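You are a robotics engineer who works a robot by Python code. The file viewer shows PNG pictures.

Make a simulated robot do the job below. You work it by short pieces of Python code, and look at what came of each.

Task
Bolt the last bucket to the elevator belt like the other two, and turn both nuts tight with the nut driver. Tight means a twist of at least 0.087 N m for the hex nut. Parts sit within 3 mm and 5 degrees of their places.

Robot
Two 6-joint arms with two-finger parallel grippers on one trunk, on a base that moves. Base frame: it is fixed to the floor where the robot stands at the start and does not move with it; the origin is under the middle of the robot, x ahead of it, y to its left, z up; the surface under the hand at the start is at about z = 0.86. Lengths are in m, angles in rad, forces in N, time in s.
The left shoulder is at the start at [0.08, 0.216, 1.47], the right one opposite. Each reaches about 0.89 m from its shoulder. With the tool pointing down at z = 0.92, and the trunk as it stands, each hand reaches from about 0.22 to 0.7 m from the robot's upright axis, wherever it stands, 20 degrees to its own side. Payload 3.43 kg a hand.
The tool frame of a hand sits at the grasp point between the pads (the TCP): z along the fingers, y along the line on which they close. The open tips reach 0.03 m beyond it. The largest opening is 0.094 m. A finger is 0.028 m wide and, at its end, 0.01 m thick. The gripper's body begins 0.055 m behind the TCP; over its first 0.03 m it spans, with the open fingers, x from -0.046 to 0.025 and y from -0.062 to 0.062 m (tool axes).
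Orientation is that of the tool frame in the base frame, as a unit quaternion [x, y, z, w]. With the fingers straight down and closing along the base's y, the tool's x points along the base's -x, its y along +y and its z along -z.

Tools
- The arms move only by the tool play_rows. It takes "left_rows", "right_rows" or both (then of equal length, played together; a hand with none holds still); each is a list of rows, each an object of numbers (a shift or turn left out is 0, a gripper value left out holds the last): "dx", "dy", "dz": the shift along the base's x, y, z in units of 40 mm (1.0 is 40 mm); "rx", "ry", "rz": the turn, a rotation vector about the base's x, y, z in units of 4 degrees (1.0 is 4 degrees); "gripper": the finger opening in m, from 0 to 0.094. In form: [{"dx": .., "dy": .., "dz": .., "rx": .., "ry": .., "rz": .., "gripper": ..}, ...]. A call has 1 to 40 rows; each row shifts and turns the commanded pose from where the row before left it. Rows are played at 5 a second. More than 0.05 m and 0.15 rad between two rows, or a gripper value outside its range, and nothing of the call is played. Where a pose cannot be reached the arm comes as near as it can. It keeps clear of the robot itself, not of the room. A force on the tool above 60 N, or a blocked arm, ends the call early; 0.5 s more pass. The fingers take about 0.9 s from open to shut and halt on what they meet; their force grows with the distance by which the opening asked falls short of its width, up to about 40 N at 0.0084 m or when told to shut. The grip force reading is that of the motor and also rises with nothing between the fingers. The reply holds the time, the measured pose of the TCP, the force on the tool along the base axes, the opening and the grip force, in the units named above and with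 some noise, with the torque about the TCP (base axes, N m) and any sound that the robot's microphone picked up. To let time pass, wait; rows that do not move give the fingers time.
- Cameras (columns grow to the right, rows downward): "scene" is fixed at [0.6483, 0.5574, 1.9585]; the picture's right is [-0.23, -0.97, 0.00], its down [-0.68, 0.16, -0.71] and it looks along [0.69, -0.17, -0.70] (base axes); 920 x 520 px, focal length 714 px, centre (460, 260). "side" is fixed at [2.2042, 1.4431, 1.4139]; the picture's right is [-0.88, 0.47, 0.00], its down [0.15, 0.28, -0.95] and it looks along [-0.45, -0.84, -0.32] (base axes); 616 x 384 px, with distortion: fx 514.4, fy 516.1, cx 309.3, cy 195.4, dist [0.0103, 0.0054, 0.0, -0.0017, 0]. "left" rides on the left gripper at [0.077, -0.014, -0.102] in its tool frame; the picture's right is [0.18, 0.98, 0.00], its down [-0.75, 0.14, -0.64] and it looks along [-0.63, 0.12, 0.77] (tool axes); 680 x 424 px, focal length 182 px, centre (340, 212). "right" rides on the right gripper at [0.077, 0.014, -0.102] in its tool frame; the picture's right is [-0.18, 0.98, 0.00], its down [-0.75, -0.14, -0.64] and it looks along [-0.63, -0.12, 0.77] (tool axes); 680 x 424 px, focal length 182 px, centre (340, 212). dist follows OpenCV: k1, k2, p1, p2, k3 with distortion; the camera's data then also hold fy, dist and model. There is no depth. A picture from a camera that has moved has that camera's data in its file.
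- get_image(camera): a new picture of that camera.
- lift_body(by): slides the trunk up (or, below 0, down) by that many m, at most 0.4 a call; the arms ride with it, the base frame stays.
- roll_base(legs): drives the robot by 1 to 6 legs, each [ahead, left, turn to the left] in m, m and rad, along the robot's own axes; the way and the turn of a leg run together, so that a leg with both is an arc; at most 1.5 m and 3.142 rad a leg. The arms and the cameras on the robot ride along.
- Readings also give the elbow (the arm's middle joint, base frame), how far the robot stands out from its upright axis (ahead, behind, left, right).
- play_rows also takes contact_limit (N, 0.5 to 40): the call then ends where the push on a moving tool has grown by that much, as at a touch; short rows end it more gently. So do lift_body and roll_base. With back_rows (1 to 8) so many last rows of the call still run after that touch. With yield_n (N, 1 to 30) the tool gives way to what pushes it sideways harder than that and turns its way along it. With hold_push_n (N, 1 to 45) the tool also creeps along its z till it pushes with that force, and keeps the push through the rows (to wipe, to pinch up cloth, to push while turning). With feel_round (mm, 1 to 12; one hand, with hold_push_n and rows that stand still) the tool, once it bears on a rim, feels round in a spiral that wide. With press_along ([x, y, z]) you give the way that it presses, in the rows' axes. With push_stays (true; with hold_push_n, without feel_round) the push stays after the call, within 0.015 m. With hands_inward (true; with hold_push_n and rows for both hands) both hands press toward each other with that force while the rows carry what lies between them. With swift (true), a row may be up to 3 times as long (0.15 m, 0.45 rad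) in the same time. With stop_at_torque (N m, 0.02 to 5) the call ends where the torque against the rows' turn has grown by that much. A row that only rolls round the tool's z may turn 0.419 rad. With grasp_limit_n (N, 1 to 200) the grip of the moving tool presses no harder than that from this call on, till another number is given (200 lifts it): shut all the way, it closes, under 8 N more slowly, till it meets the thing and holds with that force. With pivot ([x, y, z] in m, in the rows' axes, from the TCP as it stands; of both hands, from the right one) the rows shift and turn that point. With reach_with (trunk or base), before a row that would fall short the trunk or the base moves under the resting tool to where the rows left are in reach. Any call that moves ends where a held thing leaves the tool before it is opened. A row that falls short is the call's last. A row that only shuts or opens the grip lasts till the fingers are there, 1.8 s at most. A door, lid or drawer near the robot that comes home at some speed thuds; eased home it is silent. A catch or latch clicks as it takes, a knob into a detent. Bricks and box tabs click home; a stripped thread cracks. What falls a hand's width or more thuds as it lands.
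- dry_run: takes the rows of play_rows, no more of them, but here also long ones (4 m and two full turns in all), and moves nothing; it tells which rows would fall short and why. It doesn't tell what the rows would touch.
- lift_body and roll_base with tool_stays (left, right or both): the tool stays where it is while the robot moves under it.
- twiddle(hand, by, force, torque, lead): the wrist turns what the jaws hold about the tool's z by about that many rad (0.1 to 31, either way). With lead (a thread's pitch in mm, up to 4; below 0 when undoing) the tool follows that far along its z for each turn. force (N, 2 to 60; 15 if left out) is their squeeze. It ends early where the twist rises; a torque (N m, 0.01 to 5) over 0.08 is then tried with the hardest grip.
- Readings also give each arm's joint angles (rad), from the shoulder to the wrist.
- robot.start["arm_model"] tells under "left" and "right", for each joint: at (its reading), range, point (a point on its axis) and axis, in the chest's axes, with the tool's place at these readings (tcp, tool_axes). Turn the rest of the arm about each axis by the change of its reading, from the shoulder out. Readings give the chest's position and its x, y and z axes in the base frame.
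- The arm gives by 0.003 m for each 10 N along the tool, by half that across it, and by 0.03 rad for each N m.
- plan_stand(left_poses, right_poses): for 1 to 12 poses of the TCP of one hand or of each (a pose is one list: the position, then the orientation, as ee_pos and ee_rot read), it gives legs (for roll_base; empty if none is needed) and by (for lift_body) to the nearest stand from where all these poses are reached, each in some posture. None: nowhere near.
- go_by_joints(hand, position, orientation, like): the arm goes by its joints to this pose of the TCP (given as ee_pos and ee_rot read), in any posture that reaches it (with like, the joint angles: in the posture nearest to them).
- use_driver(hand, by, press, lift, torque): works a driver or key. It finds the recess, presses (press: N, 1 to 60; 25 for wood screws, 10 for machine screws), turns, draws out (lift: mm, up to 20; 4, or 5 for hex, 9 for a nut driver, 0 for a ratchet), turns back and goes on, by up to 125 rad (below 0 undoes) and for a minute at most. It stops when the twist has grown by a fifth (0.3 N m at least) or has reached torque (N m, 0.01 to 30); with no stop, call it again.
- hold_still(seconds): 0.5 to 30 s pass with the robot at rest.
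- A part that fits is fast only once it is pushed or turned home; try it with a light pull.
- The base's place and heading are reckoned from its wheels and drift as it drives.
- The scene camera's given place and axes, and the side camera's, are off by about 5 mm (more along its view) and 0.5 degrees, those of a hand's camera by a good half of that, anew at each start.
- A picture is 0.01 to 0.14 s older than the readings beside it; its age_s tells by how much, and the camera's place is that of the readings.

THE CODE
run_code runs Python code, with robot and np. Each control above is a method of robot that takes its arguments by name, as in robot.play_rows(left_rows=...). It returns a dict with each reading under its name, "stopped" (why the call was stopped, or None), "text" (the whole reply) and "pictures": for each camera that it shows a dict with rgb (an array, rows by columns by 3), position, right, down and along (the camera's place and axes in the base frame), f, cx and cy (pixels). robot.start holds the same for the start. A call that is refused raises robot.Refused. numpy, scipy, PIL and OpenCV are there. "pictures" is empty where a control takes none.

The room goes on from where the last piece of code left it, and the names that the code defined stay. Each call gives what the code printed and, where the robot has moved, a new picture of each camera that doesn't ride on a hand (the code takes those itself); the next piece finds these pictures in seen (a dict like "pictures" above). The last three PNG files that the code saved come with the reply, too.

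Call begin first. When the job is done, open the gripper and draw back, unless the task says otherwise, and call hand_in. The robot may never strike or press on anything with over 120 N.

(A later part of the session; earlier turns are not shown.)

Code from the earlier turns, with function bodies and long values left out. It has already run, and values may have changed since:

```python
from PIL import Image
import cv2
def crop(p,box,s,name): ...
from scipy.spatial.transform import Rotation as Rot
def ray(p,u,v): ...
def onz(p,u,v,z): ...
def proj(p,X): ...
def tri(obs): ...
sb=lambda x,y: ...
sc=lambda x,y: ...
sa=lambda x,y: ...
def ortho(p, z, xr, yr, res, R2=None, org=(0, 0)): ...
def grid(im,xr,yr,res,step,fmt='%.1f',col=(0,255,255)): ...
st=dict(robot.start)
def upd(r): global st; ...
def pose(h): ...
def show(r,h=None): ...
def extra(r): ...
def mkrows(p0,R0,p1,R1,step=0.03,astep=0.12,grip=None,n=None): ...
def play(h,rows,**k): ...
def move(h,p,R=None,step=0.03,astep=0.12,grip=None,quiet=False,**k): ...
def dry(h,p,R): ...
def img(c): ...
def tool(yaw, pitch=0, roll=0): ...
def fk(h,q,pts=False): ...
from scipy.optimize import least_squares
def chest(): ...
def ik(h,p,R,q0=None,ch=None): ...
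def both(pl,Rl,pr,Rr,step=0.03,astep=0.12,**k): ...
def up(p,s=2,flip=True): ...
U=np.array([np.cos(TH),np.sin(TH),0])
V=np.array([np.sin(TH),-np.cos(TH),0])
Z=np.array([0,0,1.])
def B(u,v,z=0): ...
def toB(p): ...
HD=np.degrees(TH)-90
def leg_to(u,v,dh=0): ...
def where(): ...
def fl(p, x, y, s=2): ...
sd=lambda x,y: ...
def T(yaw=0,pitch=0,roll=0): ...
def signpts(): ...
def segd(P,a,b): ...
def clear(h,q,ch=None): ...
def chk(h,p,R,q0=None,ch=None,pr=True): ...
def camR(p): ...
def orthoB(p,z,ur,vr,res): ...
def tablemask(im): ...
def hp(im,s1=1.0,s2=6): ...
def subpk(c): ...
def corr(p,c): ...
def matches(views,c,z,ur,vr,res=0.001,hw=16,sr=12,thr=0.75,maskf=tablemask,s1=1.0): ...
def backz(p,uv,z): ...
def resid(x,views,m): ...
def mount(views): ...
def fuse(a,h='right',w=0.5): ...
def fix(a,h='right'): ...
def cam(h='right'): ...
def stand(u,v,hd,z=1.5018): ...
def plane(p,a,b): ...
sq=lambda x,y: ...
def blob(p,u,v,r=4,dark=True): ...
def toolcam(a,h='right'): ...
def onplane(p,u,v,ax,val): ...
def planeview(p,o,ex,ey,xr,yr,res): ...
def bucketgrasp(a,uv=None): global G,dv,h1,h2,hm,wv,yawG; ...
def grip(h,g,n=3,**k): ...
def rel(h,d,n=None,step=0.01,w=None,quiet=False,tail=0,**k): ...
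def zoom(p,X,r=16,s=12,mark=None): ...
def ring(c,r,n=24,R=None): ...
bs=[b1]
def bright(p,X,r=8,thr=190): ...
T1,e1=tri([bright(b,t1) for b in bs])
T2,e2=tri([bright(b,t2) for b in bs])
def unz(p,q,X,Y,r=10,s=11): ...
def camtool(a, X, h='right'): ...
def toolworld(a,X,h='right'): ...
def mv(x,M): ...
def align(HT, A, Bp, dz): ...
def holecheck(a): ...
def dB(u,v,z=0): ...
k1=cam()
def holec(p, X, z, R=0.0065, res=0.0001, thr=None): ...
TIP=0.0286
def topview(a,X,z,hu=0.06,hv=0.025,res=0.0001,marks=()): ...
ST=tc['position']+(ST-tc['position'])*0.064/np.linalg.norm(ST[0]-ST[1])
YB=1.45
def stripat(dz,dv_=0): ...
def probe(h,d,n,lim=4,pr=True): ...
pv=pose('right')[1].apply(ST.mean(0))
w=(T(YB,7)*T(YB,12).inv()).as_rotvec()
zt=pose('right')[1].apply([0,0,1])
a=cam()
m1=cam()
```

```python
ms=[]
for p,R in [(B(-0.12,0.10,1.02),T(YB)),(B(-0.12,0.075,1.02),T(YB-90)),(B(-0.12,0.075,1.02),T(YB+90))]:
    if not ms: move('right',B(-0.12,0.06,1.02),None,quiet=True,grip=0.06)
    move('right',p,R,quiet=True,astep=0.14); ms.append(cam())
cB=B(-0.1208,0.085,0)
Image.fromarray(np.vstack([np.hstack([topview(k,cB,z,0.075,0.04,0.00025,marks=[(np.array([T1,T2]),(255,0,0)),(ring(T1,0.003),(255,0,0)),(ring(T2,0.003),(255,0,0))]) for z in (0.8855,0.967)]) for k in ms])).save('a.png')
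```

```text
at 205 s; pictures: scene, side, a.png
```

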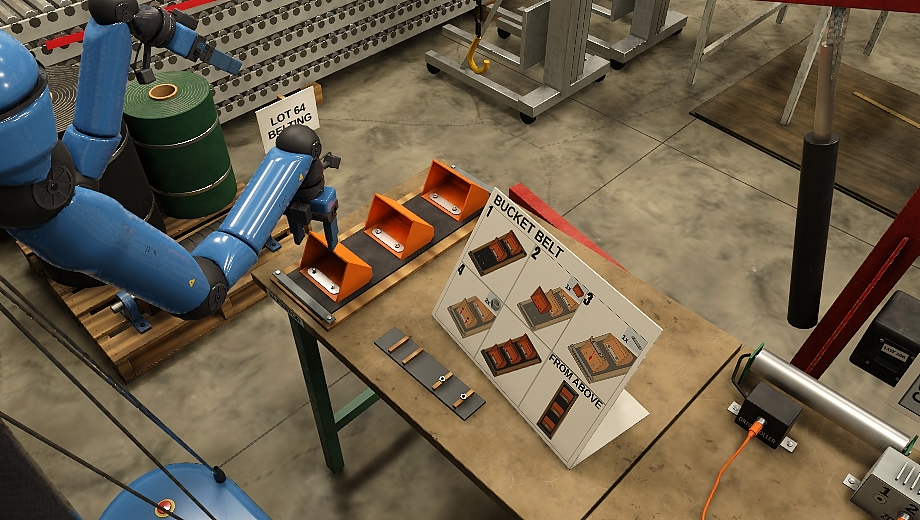

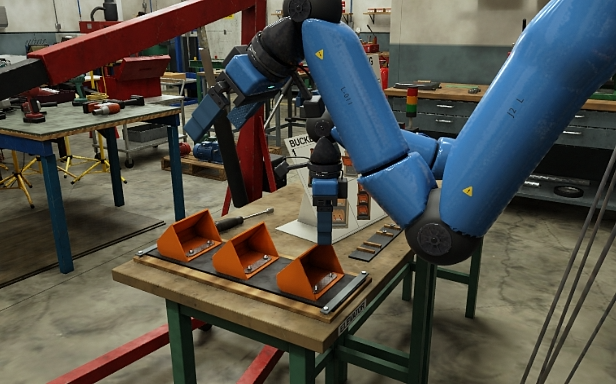

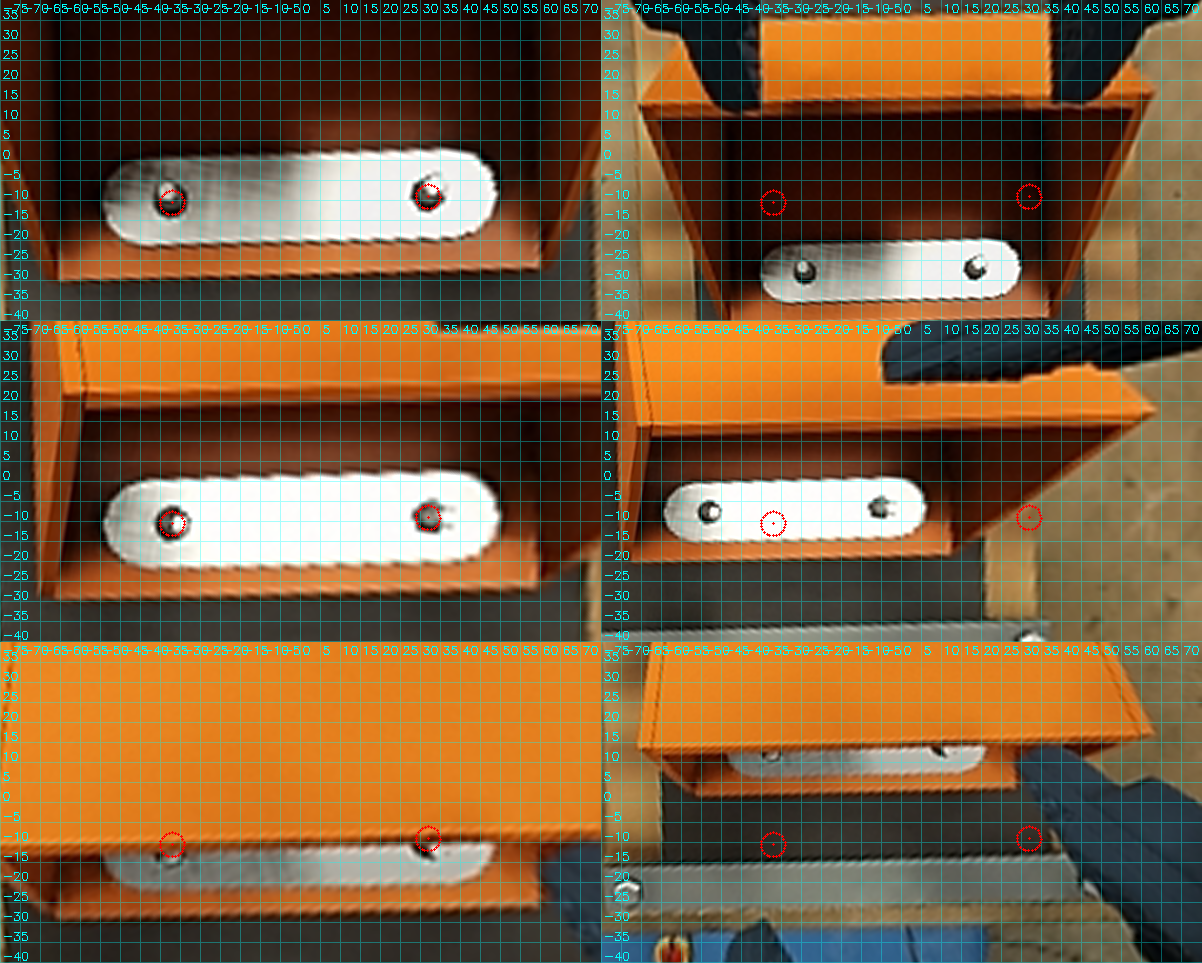

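```python
show(st,'right')
def yawof(R): 
    d=R.apply([-1,0,0]); return (np.degrees(np.arctan2(d[1],d[0]))-HD+180)%360-180
print(yawof(pose('right')[1]))
r=move('right',B(-0.12,0.075,1.02),T(-90),astep=0.14); print(yawof(pose('right')[1]))
r=move('right',B(-0.12,0.03,0.99),T(YB),astep=0.14,grip=0.004); print(yawof(pose('right')[1]),toB(pose('right')[0]))
```

```text
t 204.6 stopped None
  right [1.7371 0.6129 1.0198] [ 0.973 -0.231  0.002 -0.003] F [-0.5, -0.8, 0.2] T [0.01, -0.02, 0.0] op 0.0595 gf 0.0 q [-0.321, 0.344, 0.0, 1.506, 0.009, -1.85, 3.007]
-148.31116728853794
t 206.7 stopped None
  right [1.7368 0.6134 1.0195] [ 0.962  0.272 -0.001  0.001] F [-0.1, 1.0, 0.1] T [0.0, 0.0, -0.02] op 0.0595 gf 0.1 q [-0.325, 0.342, 0.0, 1.508, -0.002, -1.85, 1.991]
  >> right joints allow a turn about the tool's z of: [0.873, -4.887]
-90.02420357336797
t 209.4 stopped None
  right [1.7106 0.6525 0.9904] [ 0.475  0.88  -0.001  0.003] F [0.7, -0.9, -0.5] T [-0.03, -0.01, 0.03] op 0.0054 gf 0.1 q [-0.368, 0.211, 0.0, 1.602, 0.0, -1.808, 0.435]
  >> right joints allow a turn about the tool's z of: [2.443, -3.316]
1.6818785764118616 [-0.1217  0.0286  0.9904]
at 209 s; pictures: scene, side
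```

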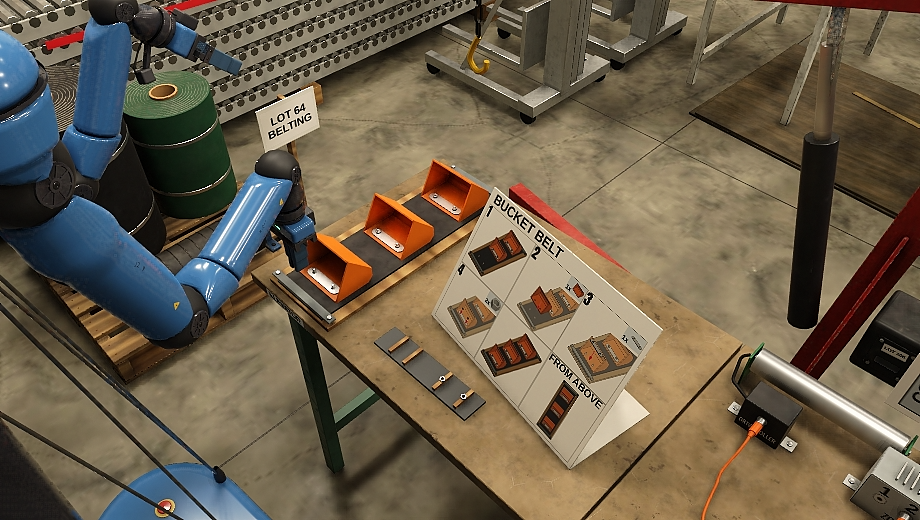

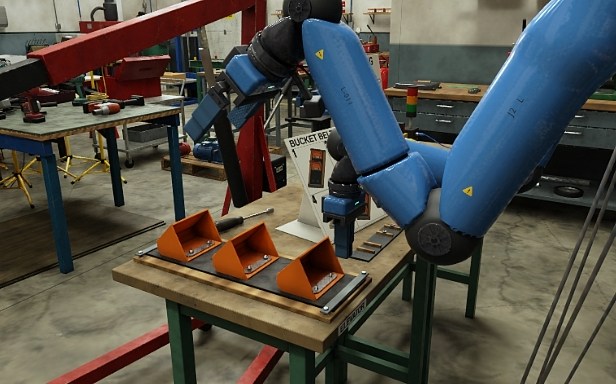

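```python
for uu,v0 in ((-0.0593-0.0075,0.0405),(-0.1823+0.0075,0.0435)):
    move('right',B(uu,v0-0.002,0.95),T(YB),quiet=True,step=0.02)
    r=move('right',B(uu,v0,0.8935+TIP),T(YB),quiet=True,step=0.005,contact_limit=4)
    r=rel('right',dB(0,0.013,0),step=0.001,contact_limit=3.5,quiet=True); print(toB(pose('right')[0]))
    rel('right',dB(0,-0.01,0.0),step=0.005,quiet=True); rel('right',dB(0,-0.005,0.03),step=0.015,quiet=True)
move('right',B(-0.12,0.04,1.02),T(YB),quiet=True,grip=0.06)
move('right',B(-0.12,0.10,1.02),T(YB),quiet=True); k=cam()
Image.fromarray(np.vstack([np.hstack([topview(q,cB,z,0.075,0.04,0.00025,marks=[(ring(T1,0.003),(255,0,0)),(ring(T2,0.003),(255,0,0))]) for z in (0.8855,0.967)]) for q in (ms[0],k)])).save('a.png')
```

```text
[-0.0675  0.0519  0.9229]
[-0.1751  0.0549  0.924 ]
at 228 s; pictures: scene, side, a.png
```

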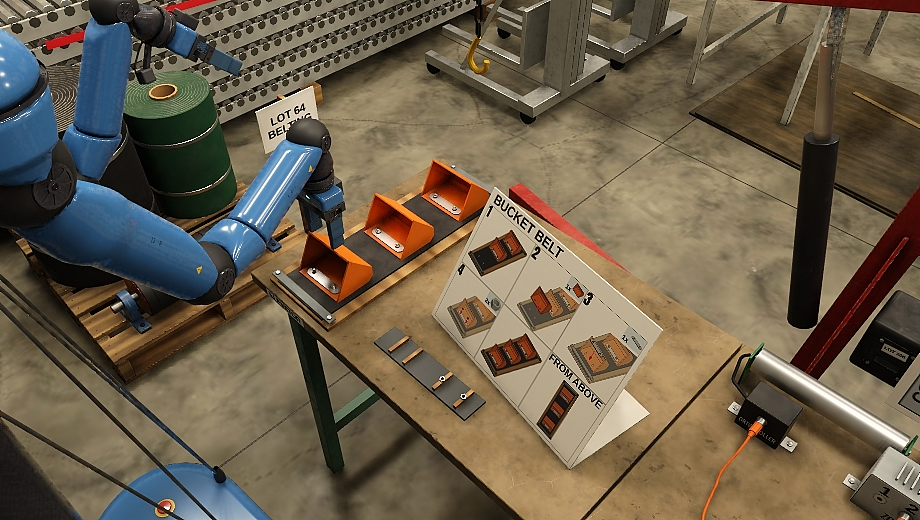

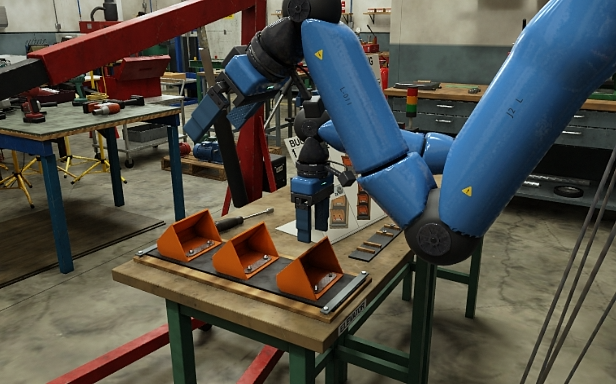

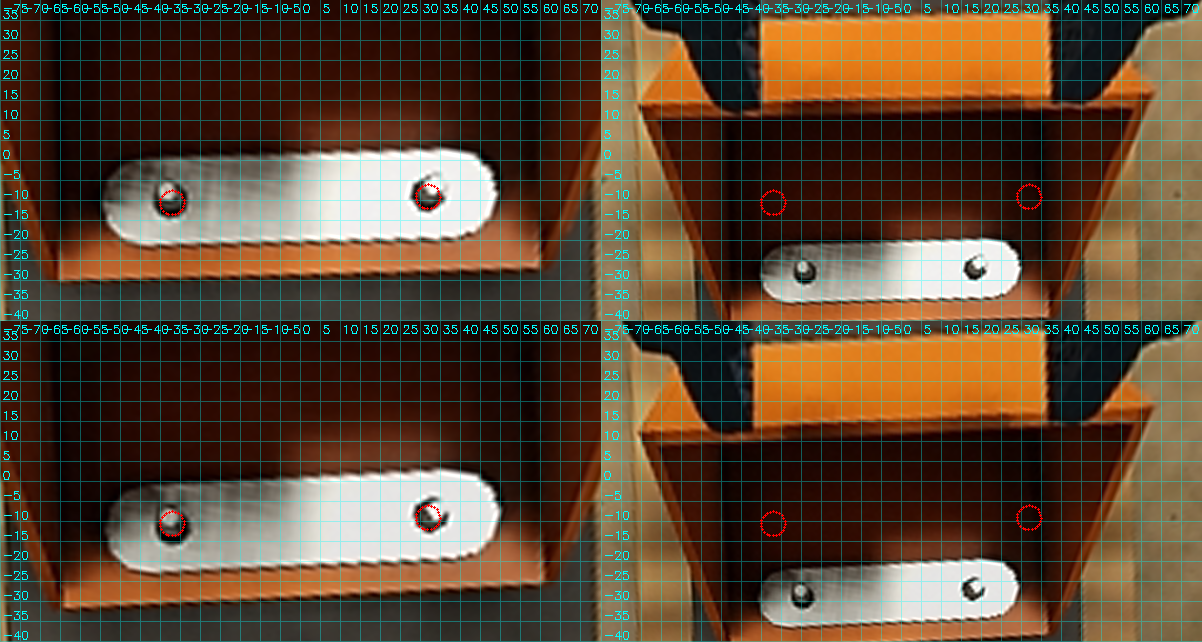

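```python
N1,N2=B(-0.4696,0.0885,0.882),B(-0.5245,0.090,0.882)
move('right',B(-0.13,0.04,1.01),T(0),quiet=True)
move('right',B(-0.42,0.06,0.97),T(-45),quiet=True,grip=0.018)
move('right',N1+Z*(TIP+0.008),T(-87),quiet=True,step=0.012)
def hexfit(a,X,z,res=0.0001,R=0.009,seed=(0,0)):
    b=toB(X); im=orthoB(a,z,(b[0]-R,b[0]+R),(b[1]-R,b[1]+R),res); return im
def hexpts(c,yaw,af=0.010,n=6):
    r=af/2/np.cos(np.pi/6); ang=np.radians(yaw+np.arange(7)*60); P_=c+np.outer(r*np.cos(ang),-U)+np.outer(r*np.sin(ang),V)
    return np.vstack([P_[i]+np.outer(np.linspace(0,1,n,endpoint=False),P_[i+1]-P_[i]) for i in range(6)])
a=cam(); print(toB(toolworld(a,[0,0,TIP])))
Image.fromarray(np.hstack([topview(a,N,0.882,0.011,0.011,0.00004,marks=[(hexpts(N,3),(255,0,0)),(ring(N,0.003),(255,0,0))]) for N in (N1,N2)])).save('a.png')
Image.fromarray(up(a,6)[1000:1700,1700:2400]).save('b.png')
```

```text
[[-0.4684  0.0892  0.8881]]
at 233 s; pictures: scene, side, a.png, b.png
```

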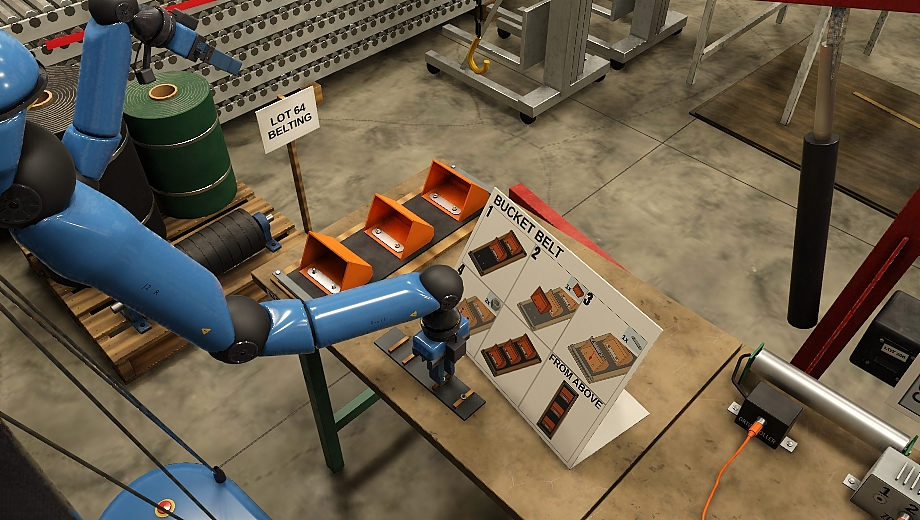

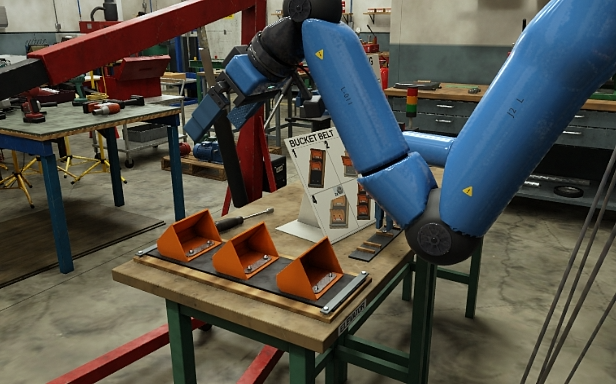

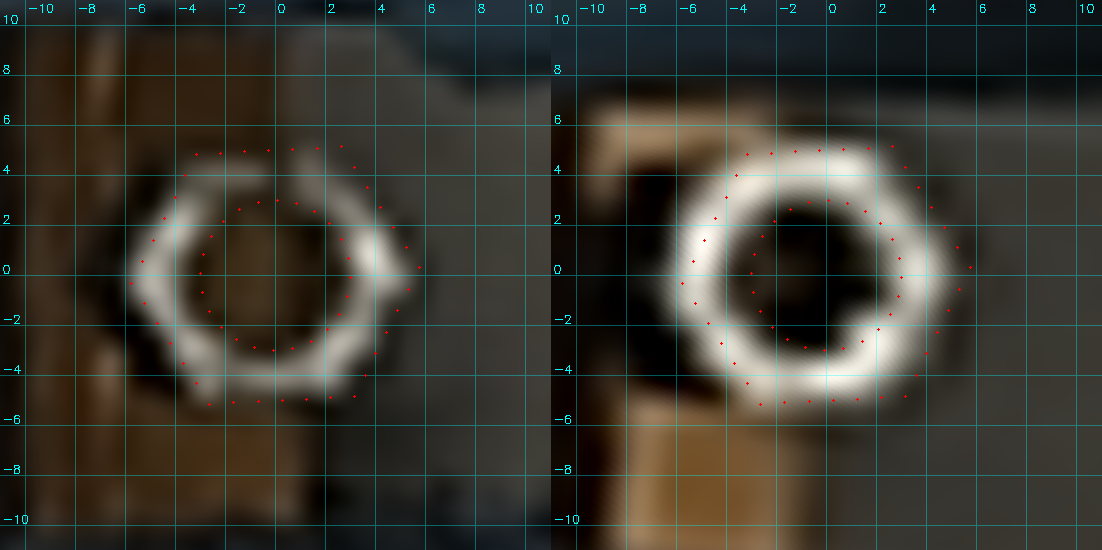

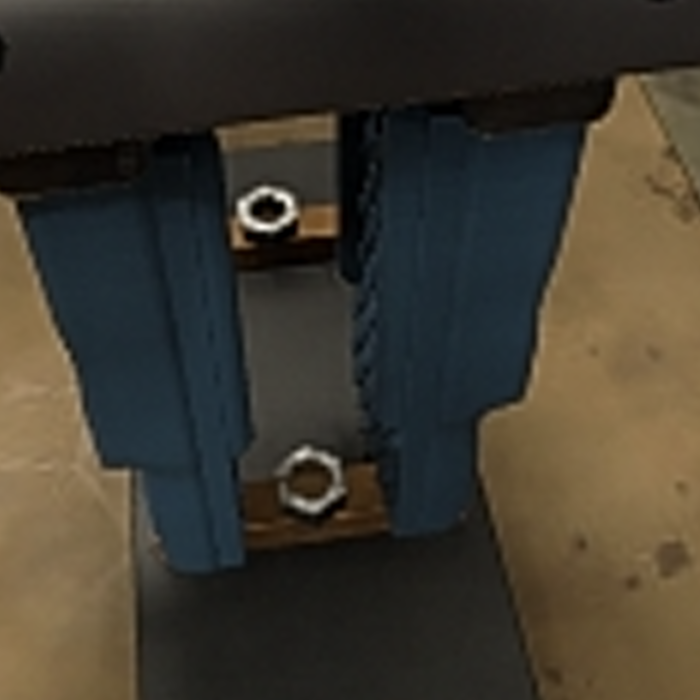

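```python
r=rel('right',dB(-0.0008,-0.0007,-0.004),n=3,quiet=True)
r=rel('right',[0,0,-0.011],step=0.001,contact_limit=3.5)
r=upd(robot.hold_still(seconds=0.6)); show(r,'right')
def toolview(a,zt,hw=0.011,res=0.00004,marks=(),h='right',c=(0,0),gamma=0.7):
    # plane z=zt of the tool frame; picture right = -y, up = -x (as in the flipped camera picture)
    tc=toolcam(a,h); im=planeview(tc,[c[0],c[1],zt],np.array([0,-1.,0]),np.array([-1.,0,0]),(-hw,hw),(-hw,hw),res)
    im=(255*(im/255.)**gamma).astype(np.uint8)
    im=grid(im,(-hw*1000,hw*1000),(-hw*1000,hw*1000),res*1000,2 if hw<0.016 else 5,'%.0f')
    for mk,col in marks:
        for q in np.atleast_2d(mk):
            q=tc['position']+(q-tc['position'])*(zt-tc['position'][2])/(q[2]-tc['position'][2])
            cv2.circle(im,(int(round((hw-q[1]+c[1])/res)),int(round((hw+q[0]-c[0])/res))),1,col,-1)
    return im
def hexT(c,af=0.010,n=6,rot=0):
    r=af/2/np.cos(np.pi/6); ang=np.radians(np.arange(7)*60+rot); P_=np.array(c)+np.c_[r*np.cos(ang),r*np.sin(ang),0*ang]
    return np.vstack([P_[i]+np.outer(np.linspace(0,1,n,endpoint=False),P_[i+1]-P_[i]) for i in range(6)])
a=cam(); print(toB(toolworld(a,[0,0,TIP])))
zn=TIP-0.005
Image.fromarray(toolview(a,zn,marks=[(hexT([0,0,zn]),(255,0,0)),(ring([0,0,zn],0.0033),(255,0,0))])).save('a.png')
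```

```text
t 236.4 stopped None
  right [1.446  0.4178 0.9049] [ 0.954  0.3    0.002 -0.001] F [0.1, -0.7, 1.1] T [-0.01, 0.0, -0.02] op 0.0182 gf 0.1 q [0.433, 0.356, 0.0, 1.122, 0.005, -1.48, 1.173]
  >> right joints allow a turn about the tool's z of: [1.745, -4.189]
t 237.0 stopped None
  right [1.446  0.4178 0.9049] [ 0.954  0.3    0.002 -0.001] F [-0.2, -1.2, 2.3] T [-0.02, -0.07, -0.03] op 0.018 gf 0.1 q [0.433, 0.356, 0.0, 1.122, 0.003, -1.48, 1.173]
[[-0.4699  0.0897  0.8759]]
at 237 s; pictures: scene, side, a.png
```

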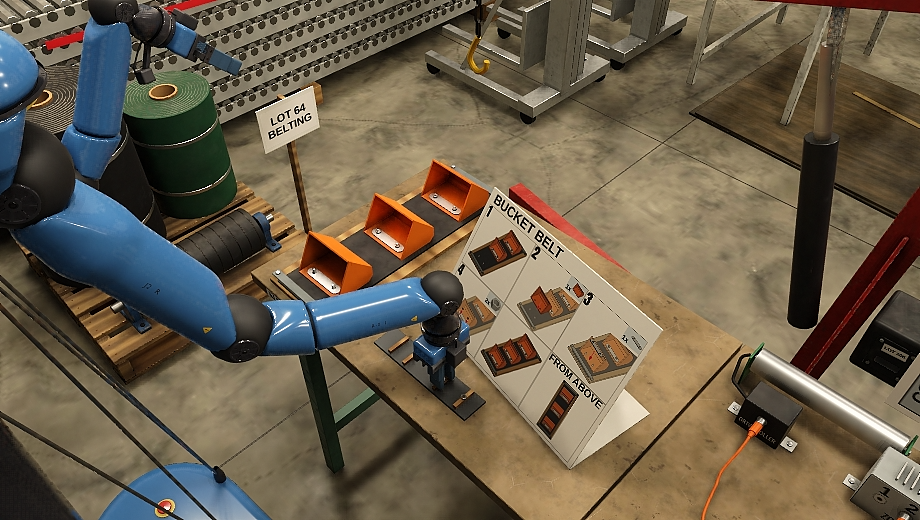

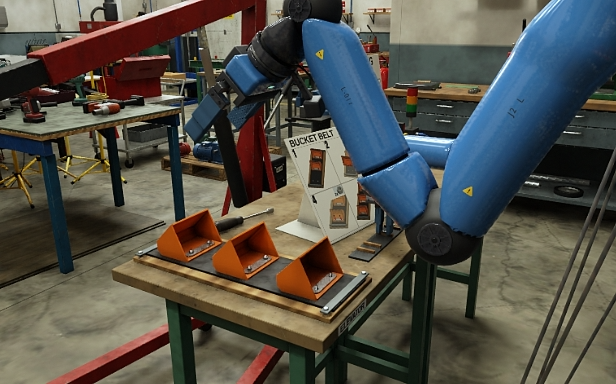

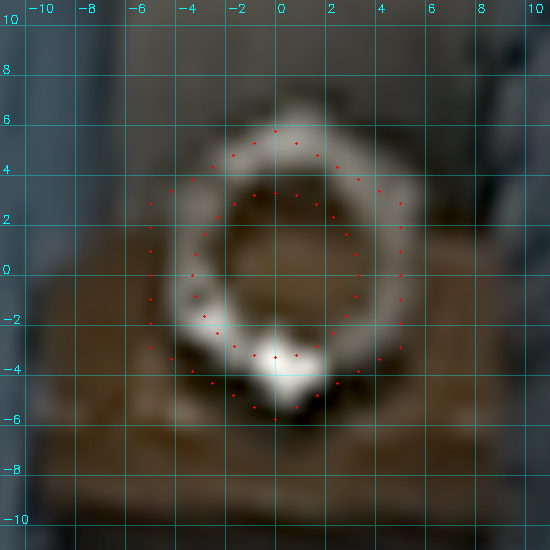

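```python
rel('right',dB(-0.0002,-0.0008,0.0012),n=1,tail=3)
grip('right',0.0,grasp_limit_n=30)
n0=cam()
rel('right',[0,0,0.025],step=0.005,tail=2); n1=cam()
Image.fromarray(np.hstack([toolview(q,0.023,marks=[(hexT([0,0,0.023]),(255,0,0)),(ring([0,0,0.023],0.0033),(255,0,0))]) for q in (n0,n1)])).save('a.png')
Image.fromarray(np.hstack([up(q,8)[1600:2200,2450:2950] for q in (n0,n1)])).save('b.png')
```

```text
t 237.9 stopped None
  right [1.4457 0.4193 0.9044] [ 0.954  0.3    0.002 -0.001] F [0.9, -0.6, 0.7] T [-0.02, -0.02, 0.01] op 0.0187 gf 0.2 q [0.435, 0.351, 0.0, 1.129, 0.005, -1.484, 1.173]
  >> right joints allow a turn about the tool's z of: [1.745, -4.189]
t 239.8 stopped None
  right [1.4452 0.4192 0.9044] [0.954 0.3   0.002 0.   ] F [-0.1, 0.5, 0.8] T [-0.04, 0.02, 0.0] op 0.0092 gf 27.2 q [0.435, 0.353, 0.0, 1.129, 0.003, -1.484, 1.171]
  >> right joints allow a turn about the tool's z of: [1.745, -4.189]
t 241.4 stopped None
  right [1.446  0.4191 0.9285] [ 0.954  0.3    0.001 -0.001] F [-1.1, 0.6, 0.5] T [-0.05, 0.02, 0.02] op 0.0092 gf 27.3 q [0.433, 0.337, 0.0, 1.227, 0.003, -1.567, 1.175]
  >> right joints allow a turn about the tool's z of: [1.745, -4.189]
at 241 s; pictures: scene, side, a.png, b.png
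```

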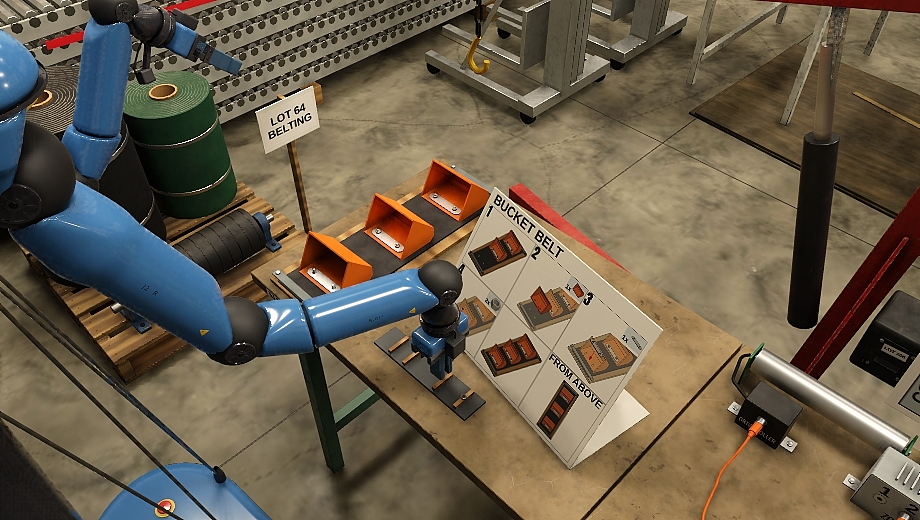

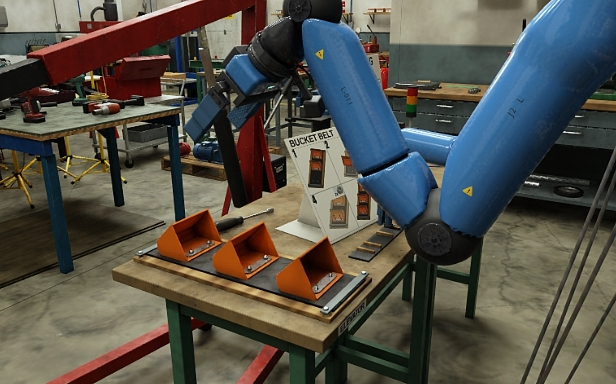

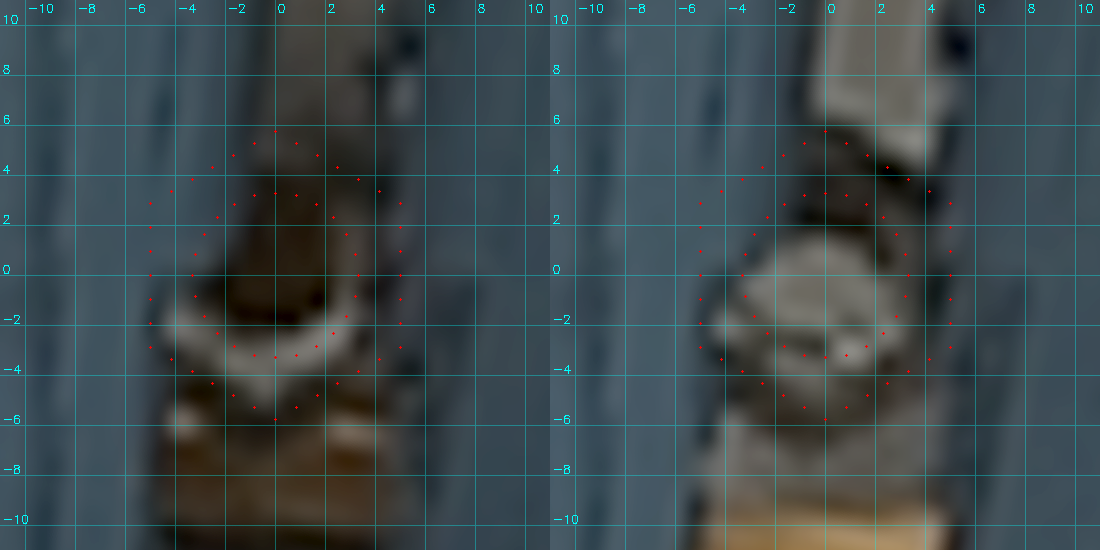

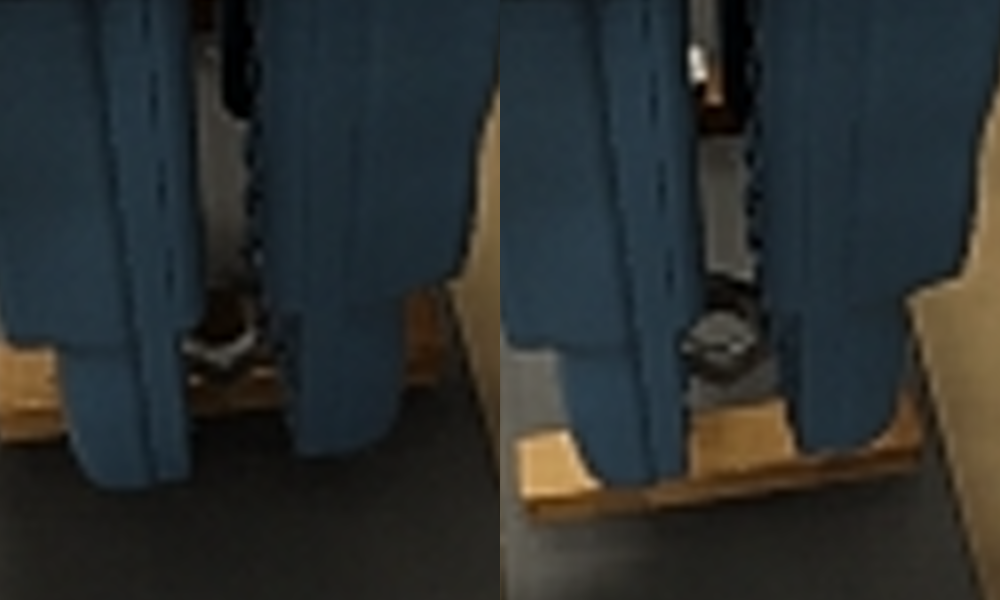

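```python
NT=np.array([-0.0006,0.0003,0.028])   # nut's underside centre in the tool frame
LEAN=1.0
def Tn(psi,lean=None): return T(YB,LEAN if lean is None else lean,-psi)
def nutat(Tb,dz,R,dv_=0): return Tb+Z*dz+V*dv_-R.apply(NT)
move('right',B(-0.42,0.04,0.97),T(-60),quiet=True,step=0.02)
move('right',B(-0.25,0.02,0.975),Tn(0),quiet=True,step=0.02)
move('right',nutat(T2,0.03,Tn(0),-0.03),Tn(0),quiet=True,step=0.02)
move('right',nutat(T2,0.014,Tn(0)),Tn(0),quiet=True,step=0.006,contact_limit=4)
def boltview(a,Tb):
    tb=camtool(a,Tb)[0]; print('bolt tip in tool frame (by pose)',tb*1000,'nut',NT*1000)
    ax=camtool(a,Tb+Z)[0]-tb; nb=NT-ax*(tb[2]-NT[2])/abs(ax[2])
    return toolview(a,tb[2],0.014,0.00005,marks=[(ring(tb,0.0022),(0,255,0)),(ring(nb,0.003),(0,200,255)),(hexT(NT-[0,0,0.005]),(255,0,0))])
a=cam(); Image.fromarray(boltview(a,T2)).save('a.png'); Image.fromarray(up(a,6)[1100:1800,1700:2500]).save('b.png')
```

```text
bolt tip in tool frame (by pose) [ 0.9306  2.7548 41.9371] nut [-0.6  0.3 28. ]
at 249 s; pictures: scene, side, a.png, b.png
```

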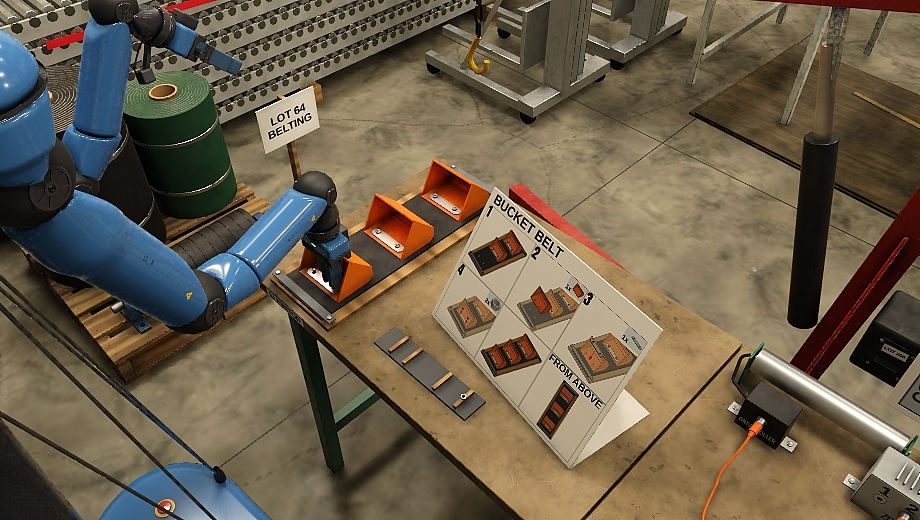

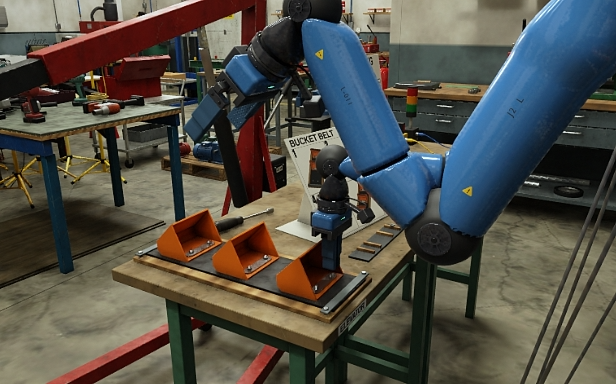

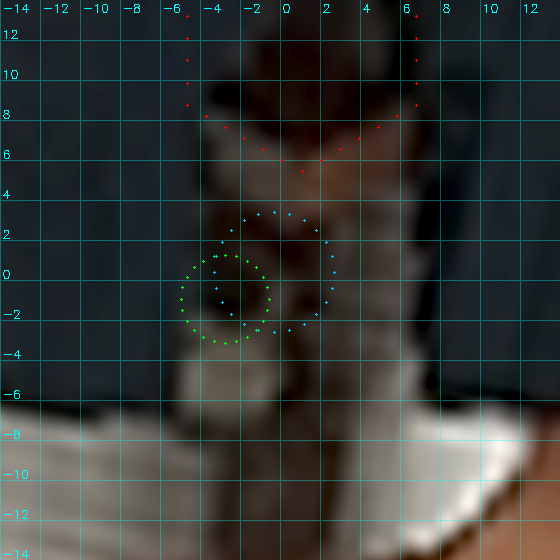

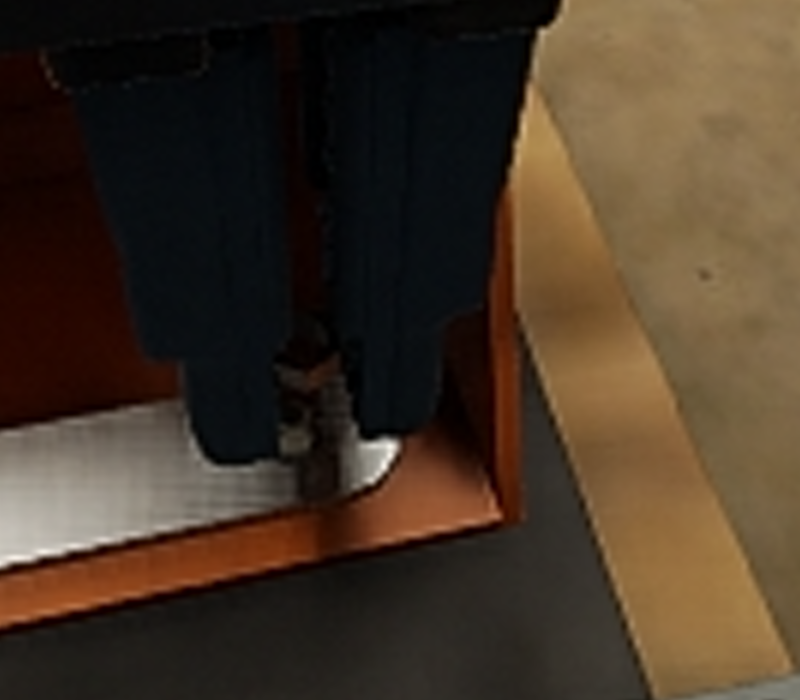

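```python
C1=onz(*fl(bs[-1],645,774),0.891);C2=onz(*fl(bs[-1],1061,652),0.891)
def bright2(p,X,r=10,lo=170,hi=225):
    u,v=proj(p,X)[0]; g=p['rgb'].astype(float).mean(2)
    x0,y0=int(u),int(v)
    if not(r<x0<680-r-1 and r<y0<424-r-1): return None
    w=g[y0-r:y0+r+1,x0-r:x0+r+1]; k=np.clip((w-lo)/(hi-lo),0,1)
    n,lab=cv2.connectedComponents((k>0).astype(np.uint8))
    if n<2: return None
    j=1+np.argmax([k[lab==i].sum() for i in range(1,n)]); k=k*(lab==j)
    Y,Xx=np.mgrid[y0-r:y0+r+1,x0-r:x0+r+1]; return (k*Xx).sum()/k.sum()+0.5,(k*Y).sum()/k.sum()+0.5
Image.fromarray(np.vstack([np.hstack([zoom(q,C,14,8,[(np.array([bright2(q,C,12) or (0,0)]),(255,0,0))]) for q in bs+[a]]) for C in (C1,C2,T1)])).save('a.png')
Image.fromarray(up(a)).save('b.png')
```

```text
at 249 s; pictures: a.png, b.png
```

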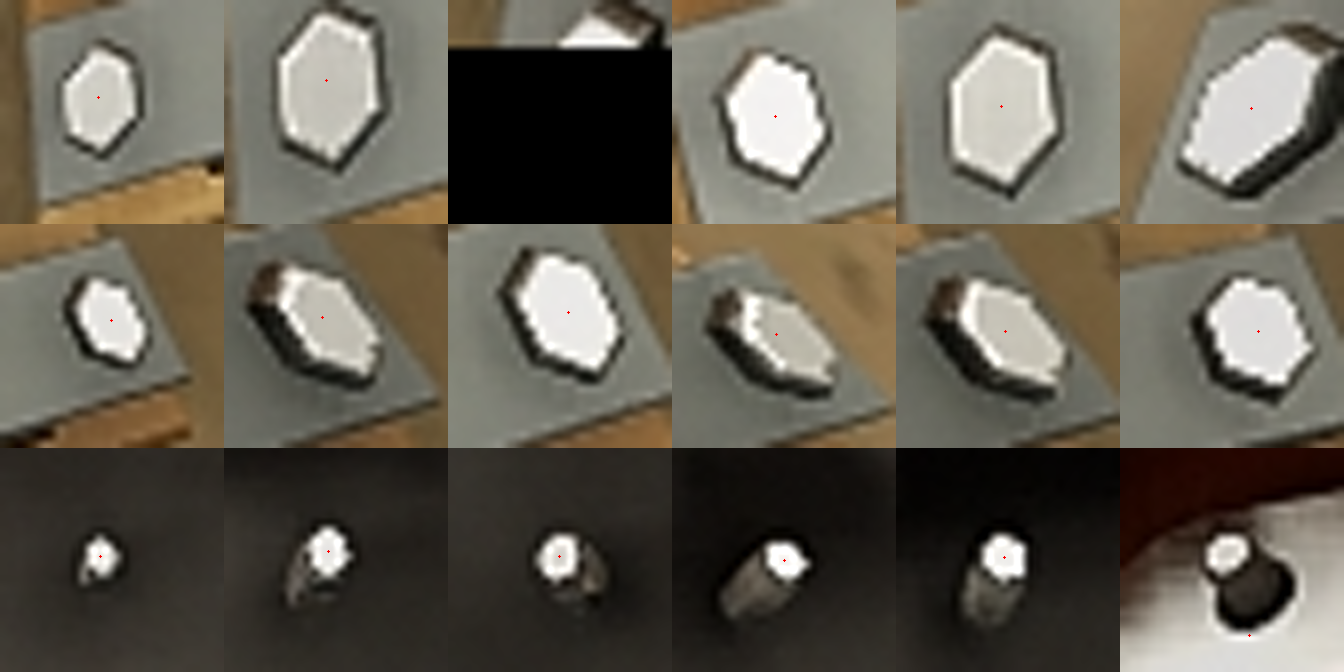

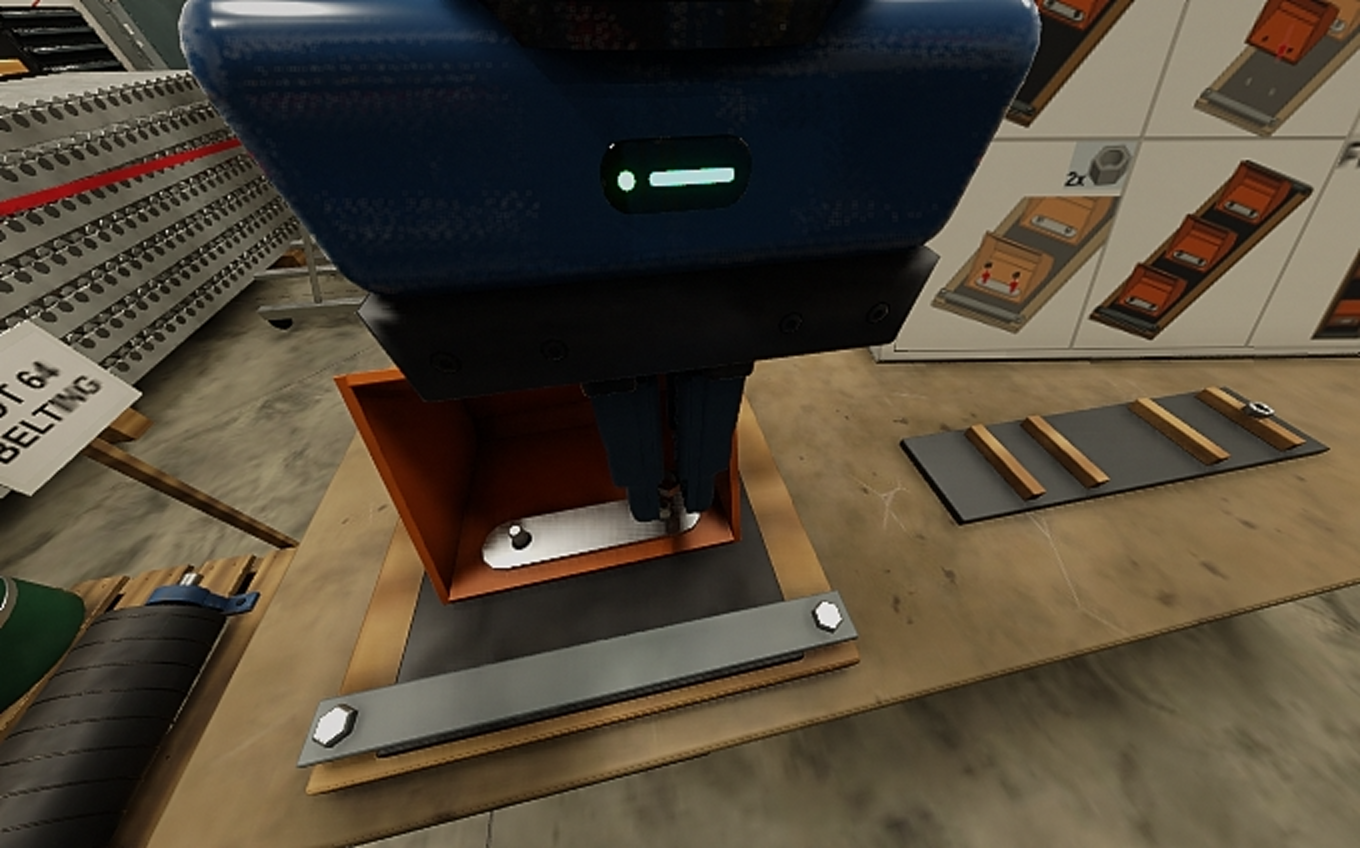

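```python
def seedblob(p,X,r=11,lo=150,hi=190,maxn=400):
    u,v=proj(p,X)[0]; g=p['rgb'].astype(float).mean(2); x0,y0=int(u),int(v)
    if not(r+1<x0<680-r-2 and r+1<y0<424-r-2): return None
    w=cv2.resize(g[y0-r:y0+r+1,x0-r:x0+r+1],None,fx=4,fy=4,interpolation=cv2.INTER_CUBIC); k=(w>(lo+hi)/2).astype(np.uint8)
    n,lab,stt,cen=cv2.connectedComponentsWithStats(k,connectivity=4); best=None
    for i in range(1,n):
        x,y,ww,hh,ar=stt[i]
        if x==0 or y==0 or x+ww==k.shape[1] or y+hh==k.shape[0] or ar<100: continue
        c=(cen[i]+0.5)/4+[x0-r,y0-r]; d=np.hypot(c[0]-u,c[1]-v)
        if d<5 and (best is None or ar>best[0]): best=(ar,c)
    return None if best is None else best[1]
def shift(p,x):
    q=dict(p); q['position']=p['position']+x[:3]; R=Rot.from_rotvec(x[3:6]).as_matrix()@camR(p); q['right'],q['down'],q['along']=R.T; return q
LM=np.array([T1,T2,C1,C2]); views=bs+[a,k1]
obs=[(i,j,seedblob(q,LM[j],13 if j>1 else 8)) for i,q in enumerate(views) for j in range(4)]; obs=[o for o in obs if o[2] is not None]
def fba(x):
    Lm=x[:12].reshape(4,3); d=x[12:].reshape(-1,6); vs=[shift(q,e) for q,e in zip(views,d)]
    return np.r_[np.concatenate([(proj(vs[i],Lm[j])[0]-uv)/0.2 for i,j,uv in obs]),(d/[.0005,.0005,.0005,.002,.002,.002]).ravel(),(Lm[0,2]-Lm[1,2])/0.0001,(Lm[2,2]-Lm[3,2])/0.0001]
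s=least_squares(fba,np.r_[LM.ravel(),np.zeros(6*len(views))],x_scale=0.001,loss='soft_l1'); LM=s.x[:12].reshape(4,3)
print(toB(LM),len(obs),np.std(s.fun[:2*len(obs)])*0.2); print(s.x[12:].reshape(-1,6)*1000)
T1,T2,C1,C2=LM
def loc(a,use=(0,1,2,3)):
    ob=[(j,seedblob(a,LM[j],13 if j>1 else 8)) for j in use]; ob=[o for o in ob if o[1] is not None]
    if not ob: print('no landmarks'); return a
    s=least_squares(lambda x:np.r_[np.concatenate([(proj(shift(a,x),LM[j])[0]-uv)/0.2 for j,uv in ob]),x/[.0006,.0006,.0006,.002,.002,.002]],np.zeros(6),x_scale=0.001,loss='soft_l1')
    q=shift(a,s.x); q['lm']=([j for j,_ in ob],np.round(s.x[:3]*1000,1),np.round(np.abs(s.fun[:-6]).max()*0.2,2)); return q
def nuterr(Tb,use):
    a=loc(cam(),use); e=toB(Tb)-toB(toolworld(a,NT)[0]); f=np.array(st['right_wrist_force'])
    print('nut->bolt (u,v,z) mm',np.round(e*1000,1),a.get('lm'),'F',np.round([f@U,f@V,f[2]],1)); return a,e
a,e=nuterr(T2,(0,2,3))
for it in range(3):
    rel('right',dB(e[0],e[1],e[2]+0.004 if it==0 else 0),n=3,tail=2,quiet=True)
    a,e=nuterr(T2,(0,2,3))
    if np.hypot(*e[:2])<0.0004: break
Image.fromarray(boltview(a,T2)).save('a.png')
```

```text
[[-0.0888  0.0742  0.8968]
 [-0.1528  0.0759  0.8968]
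 [-0.0341  0.0189  0.8874]
 [-0.2101  0.0235  0.8873]] 26 0.05864895488273904
[[-0.5215 -0.0343  0.0252  0.0255  2.1325  0.8584]
 [-0.2407  0.2942  0.3111  0.7187  0.7516  0.6141]
 [ 0.1994  0.3483  0.5335  0.7241 -0.0659  0.2522]
 [ 0.6651 -0.2104  0.3703 -1.5486 -0.0567  0.044 ]
 [ 0.0556 -0.1365 -0.214  -0.2221 -0.4776 -0.2781]
 [ 0.2054  0.0708 -0.635   0.0262  0.0354 -0.3562]
 [-0.2923 -0.2881 -0.5252 -0.474   0.564  -0.7381]]
nut->bolt (u,v,z) mm [  2.2  -1.5 -13. ] ([0, 2, 3], array([ 0.2,  0.1, -0.6]), np.float64(0.08)) F [-0.2  0.3  0. ]
nut->bolt (u,v,z) mm [-0.4 -0.7 -4.5] ([0, 2, 3], array([ 0.3, -0.2,  0.1]), np.float64(0.11)) F [ 0.8 -0.1 -0.2]
nut->bolt (u,v,z) mm [-0.3  0.5 -5. ] ([0, 2, 3], array([-0.1,  0.1,  0.1]), np.float64(0.07)) F [0.2 0.8 0.4]
nut->bolt (u,v,z) mm [ 1.2  0.3 -4.6] ([0, 2, 3], array([ 0.2,  0.7, -0.4]), np.float64(0.08)) F [-0.   0.6  0.5]
bolt tip in tool frame (by pose) [-0.8553  1.5089 32.6392] nut [-0.6  0.3 28. ]
at 252 s; pictures: scene, side, a.png
```

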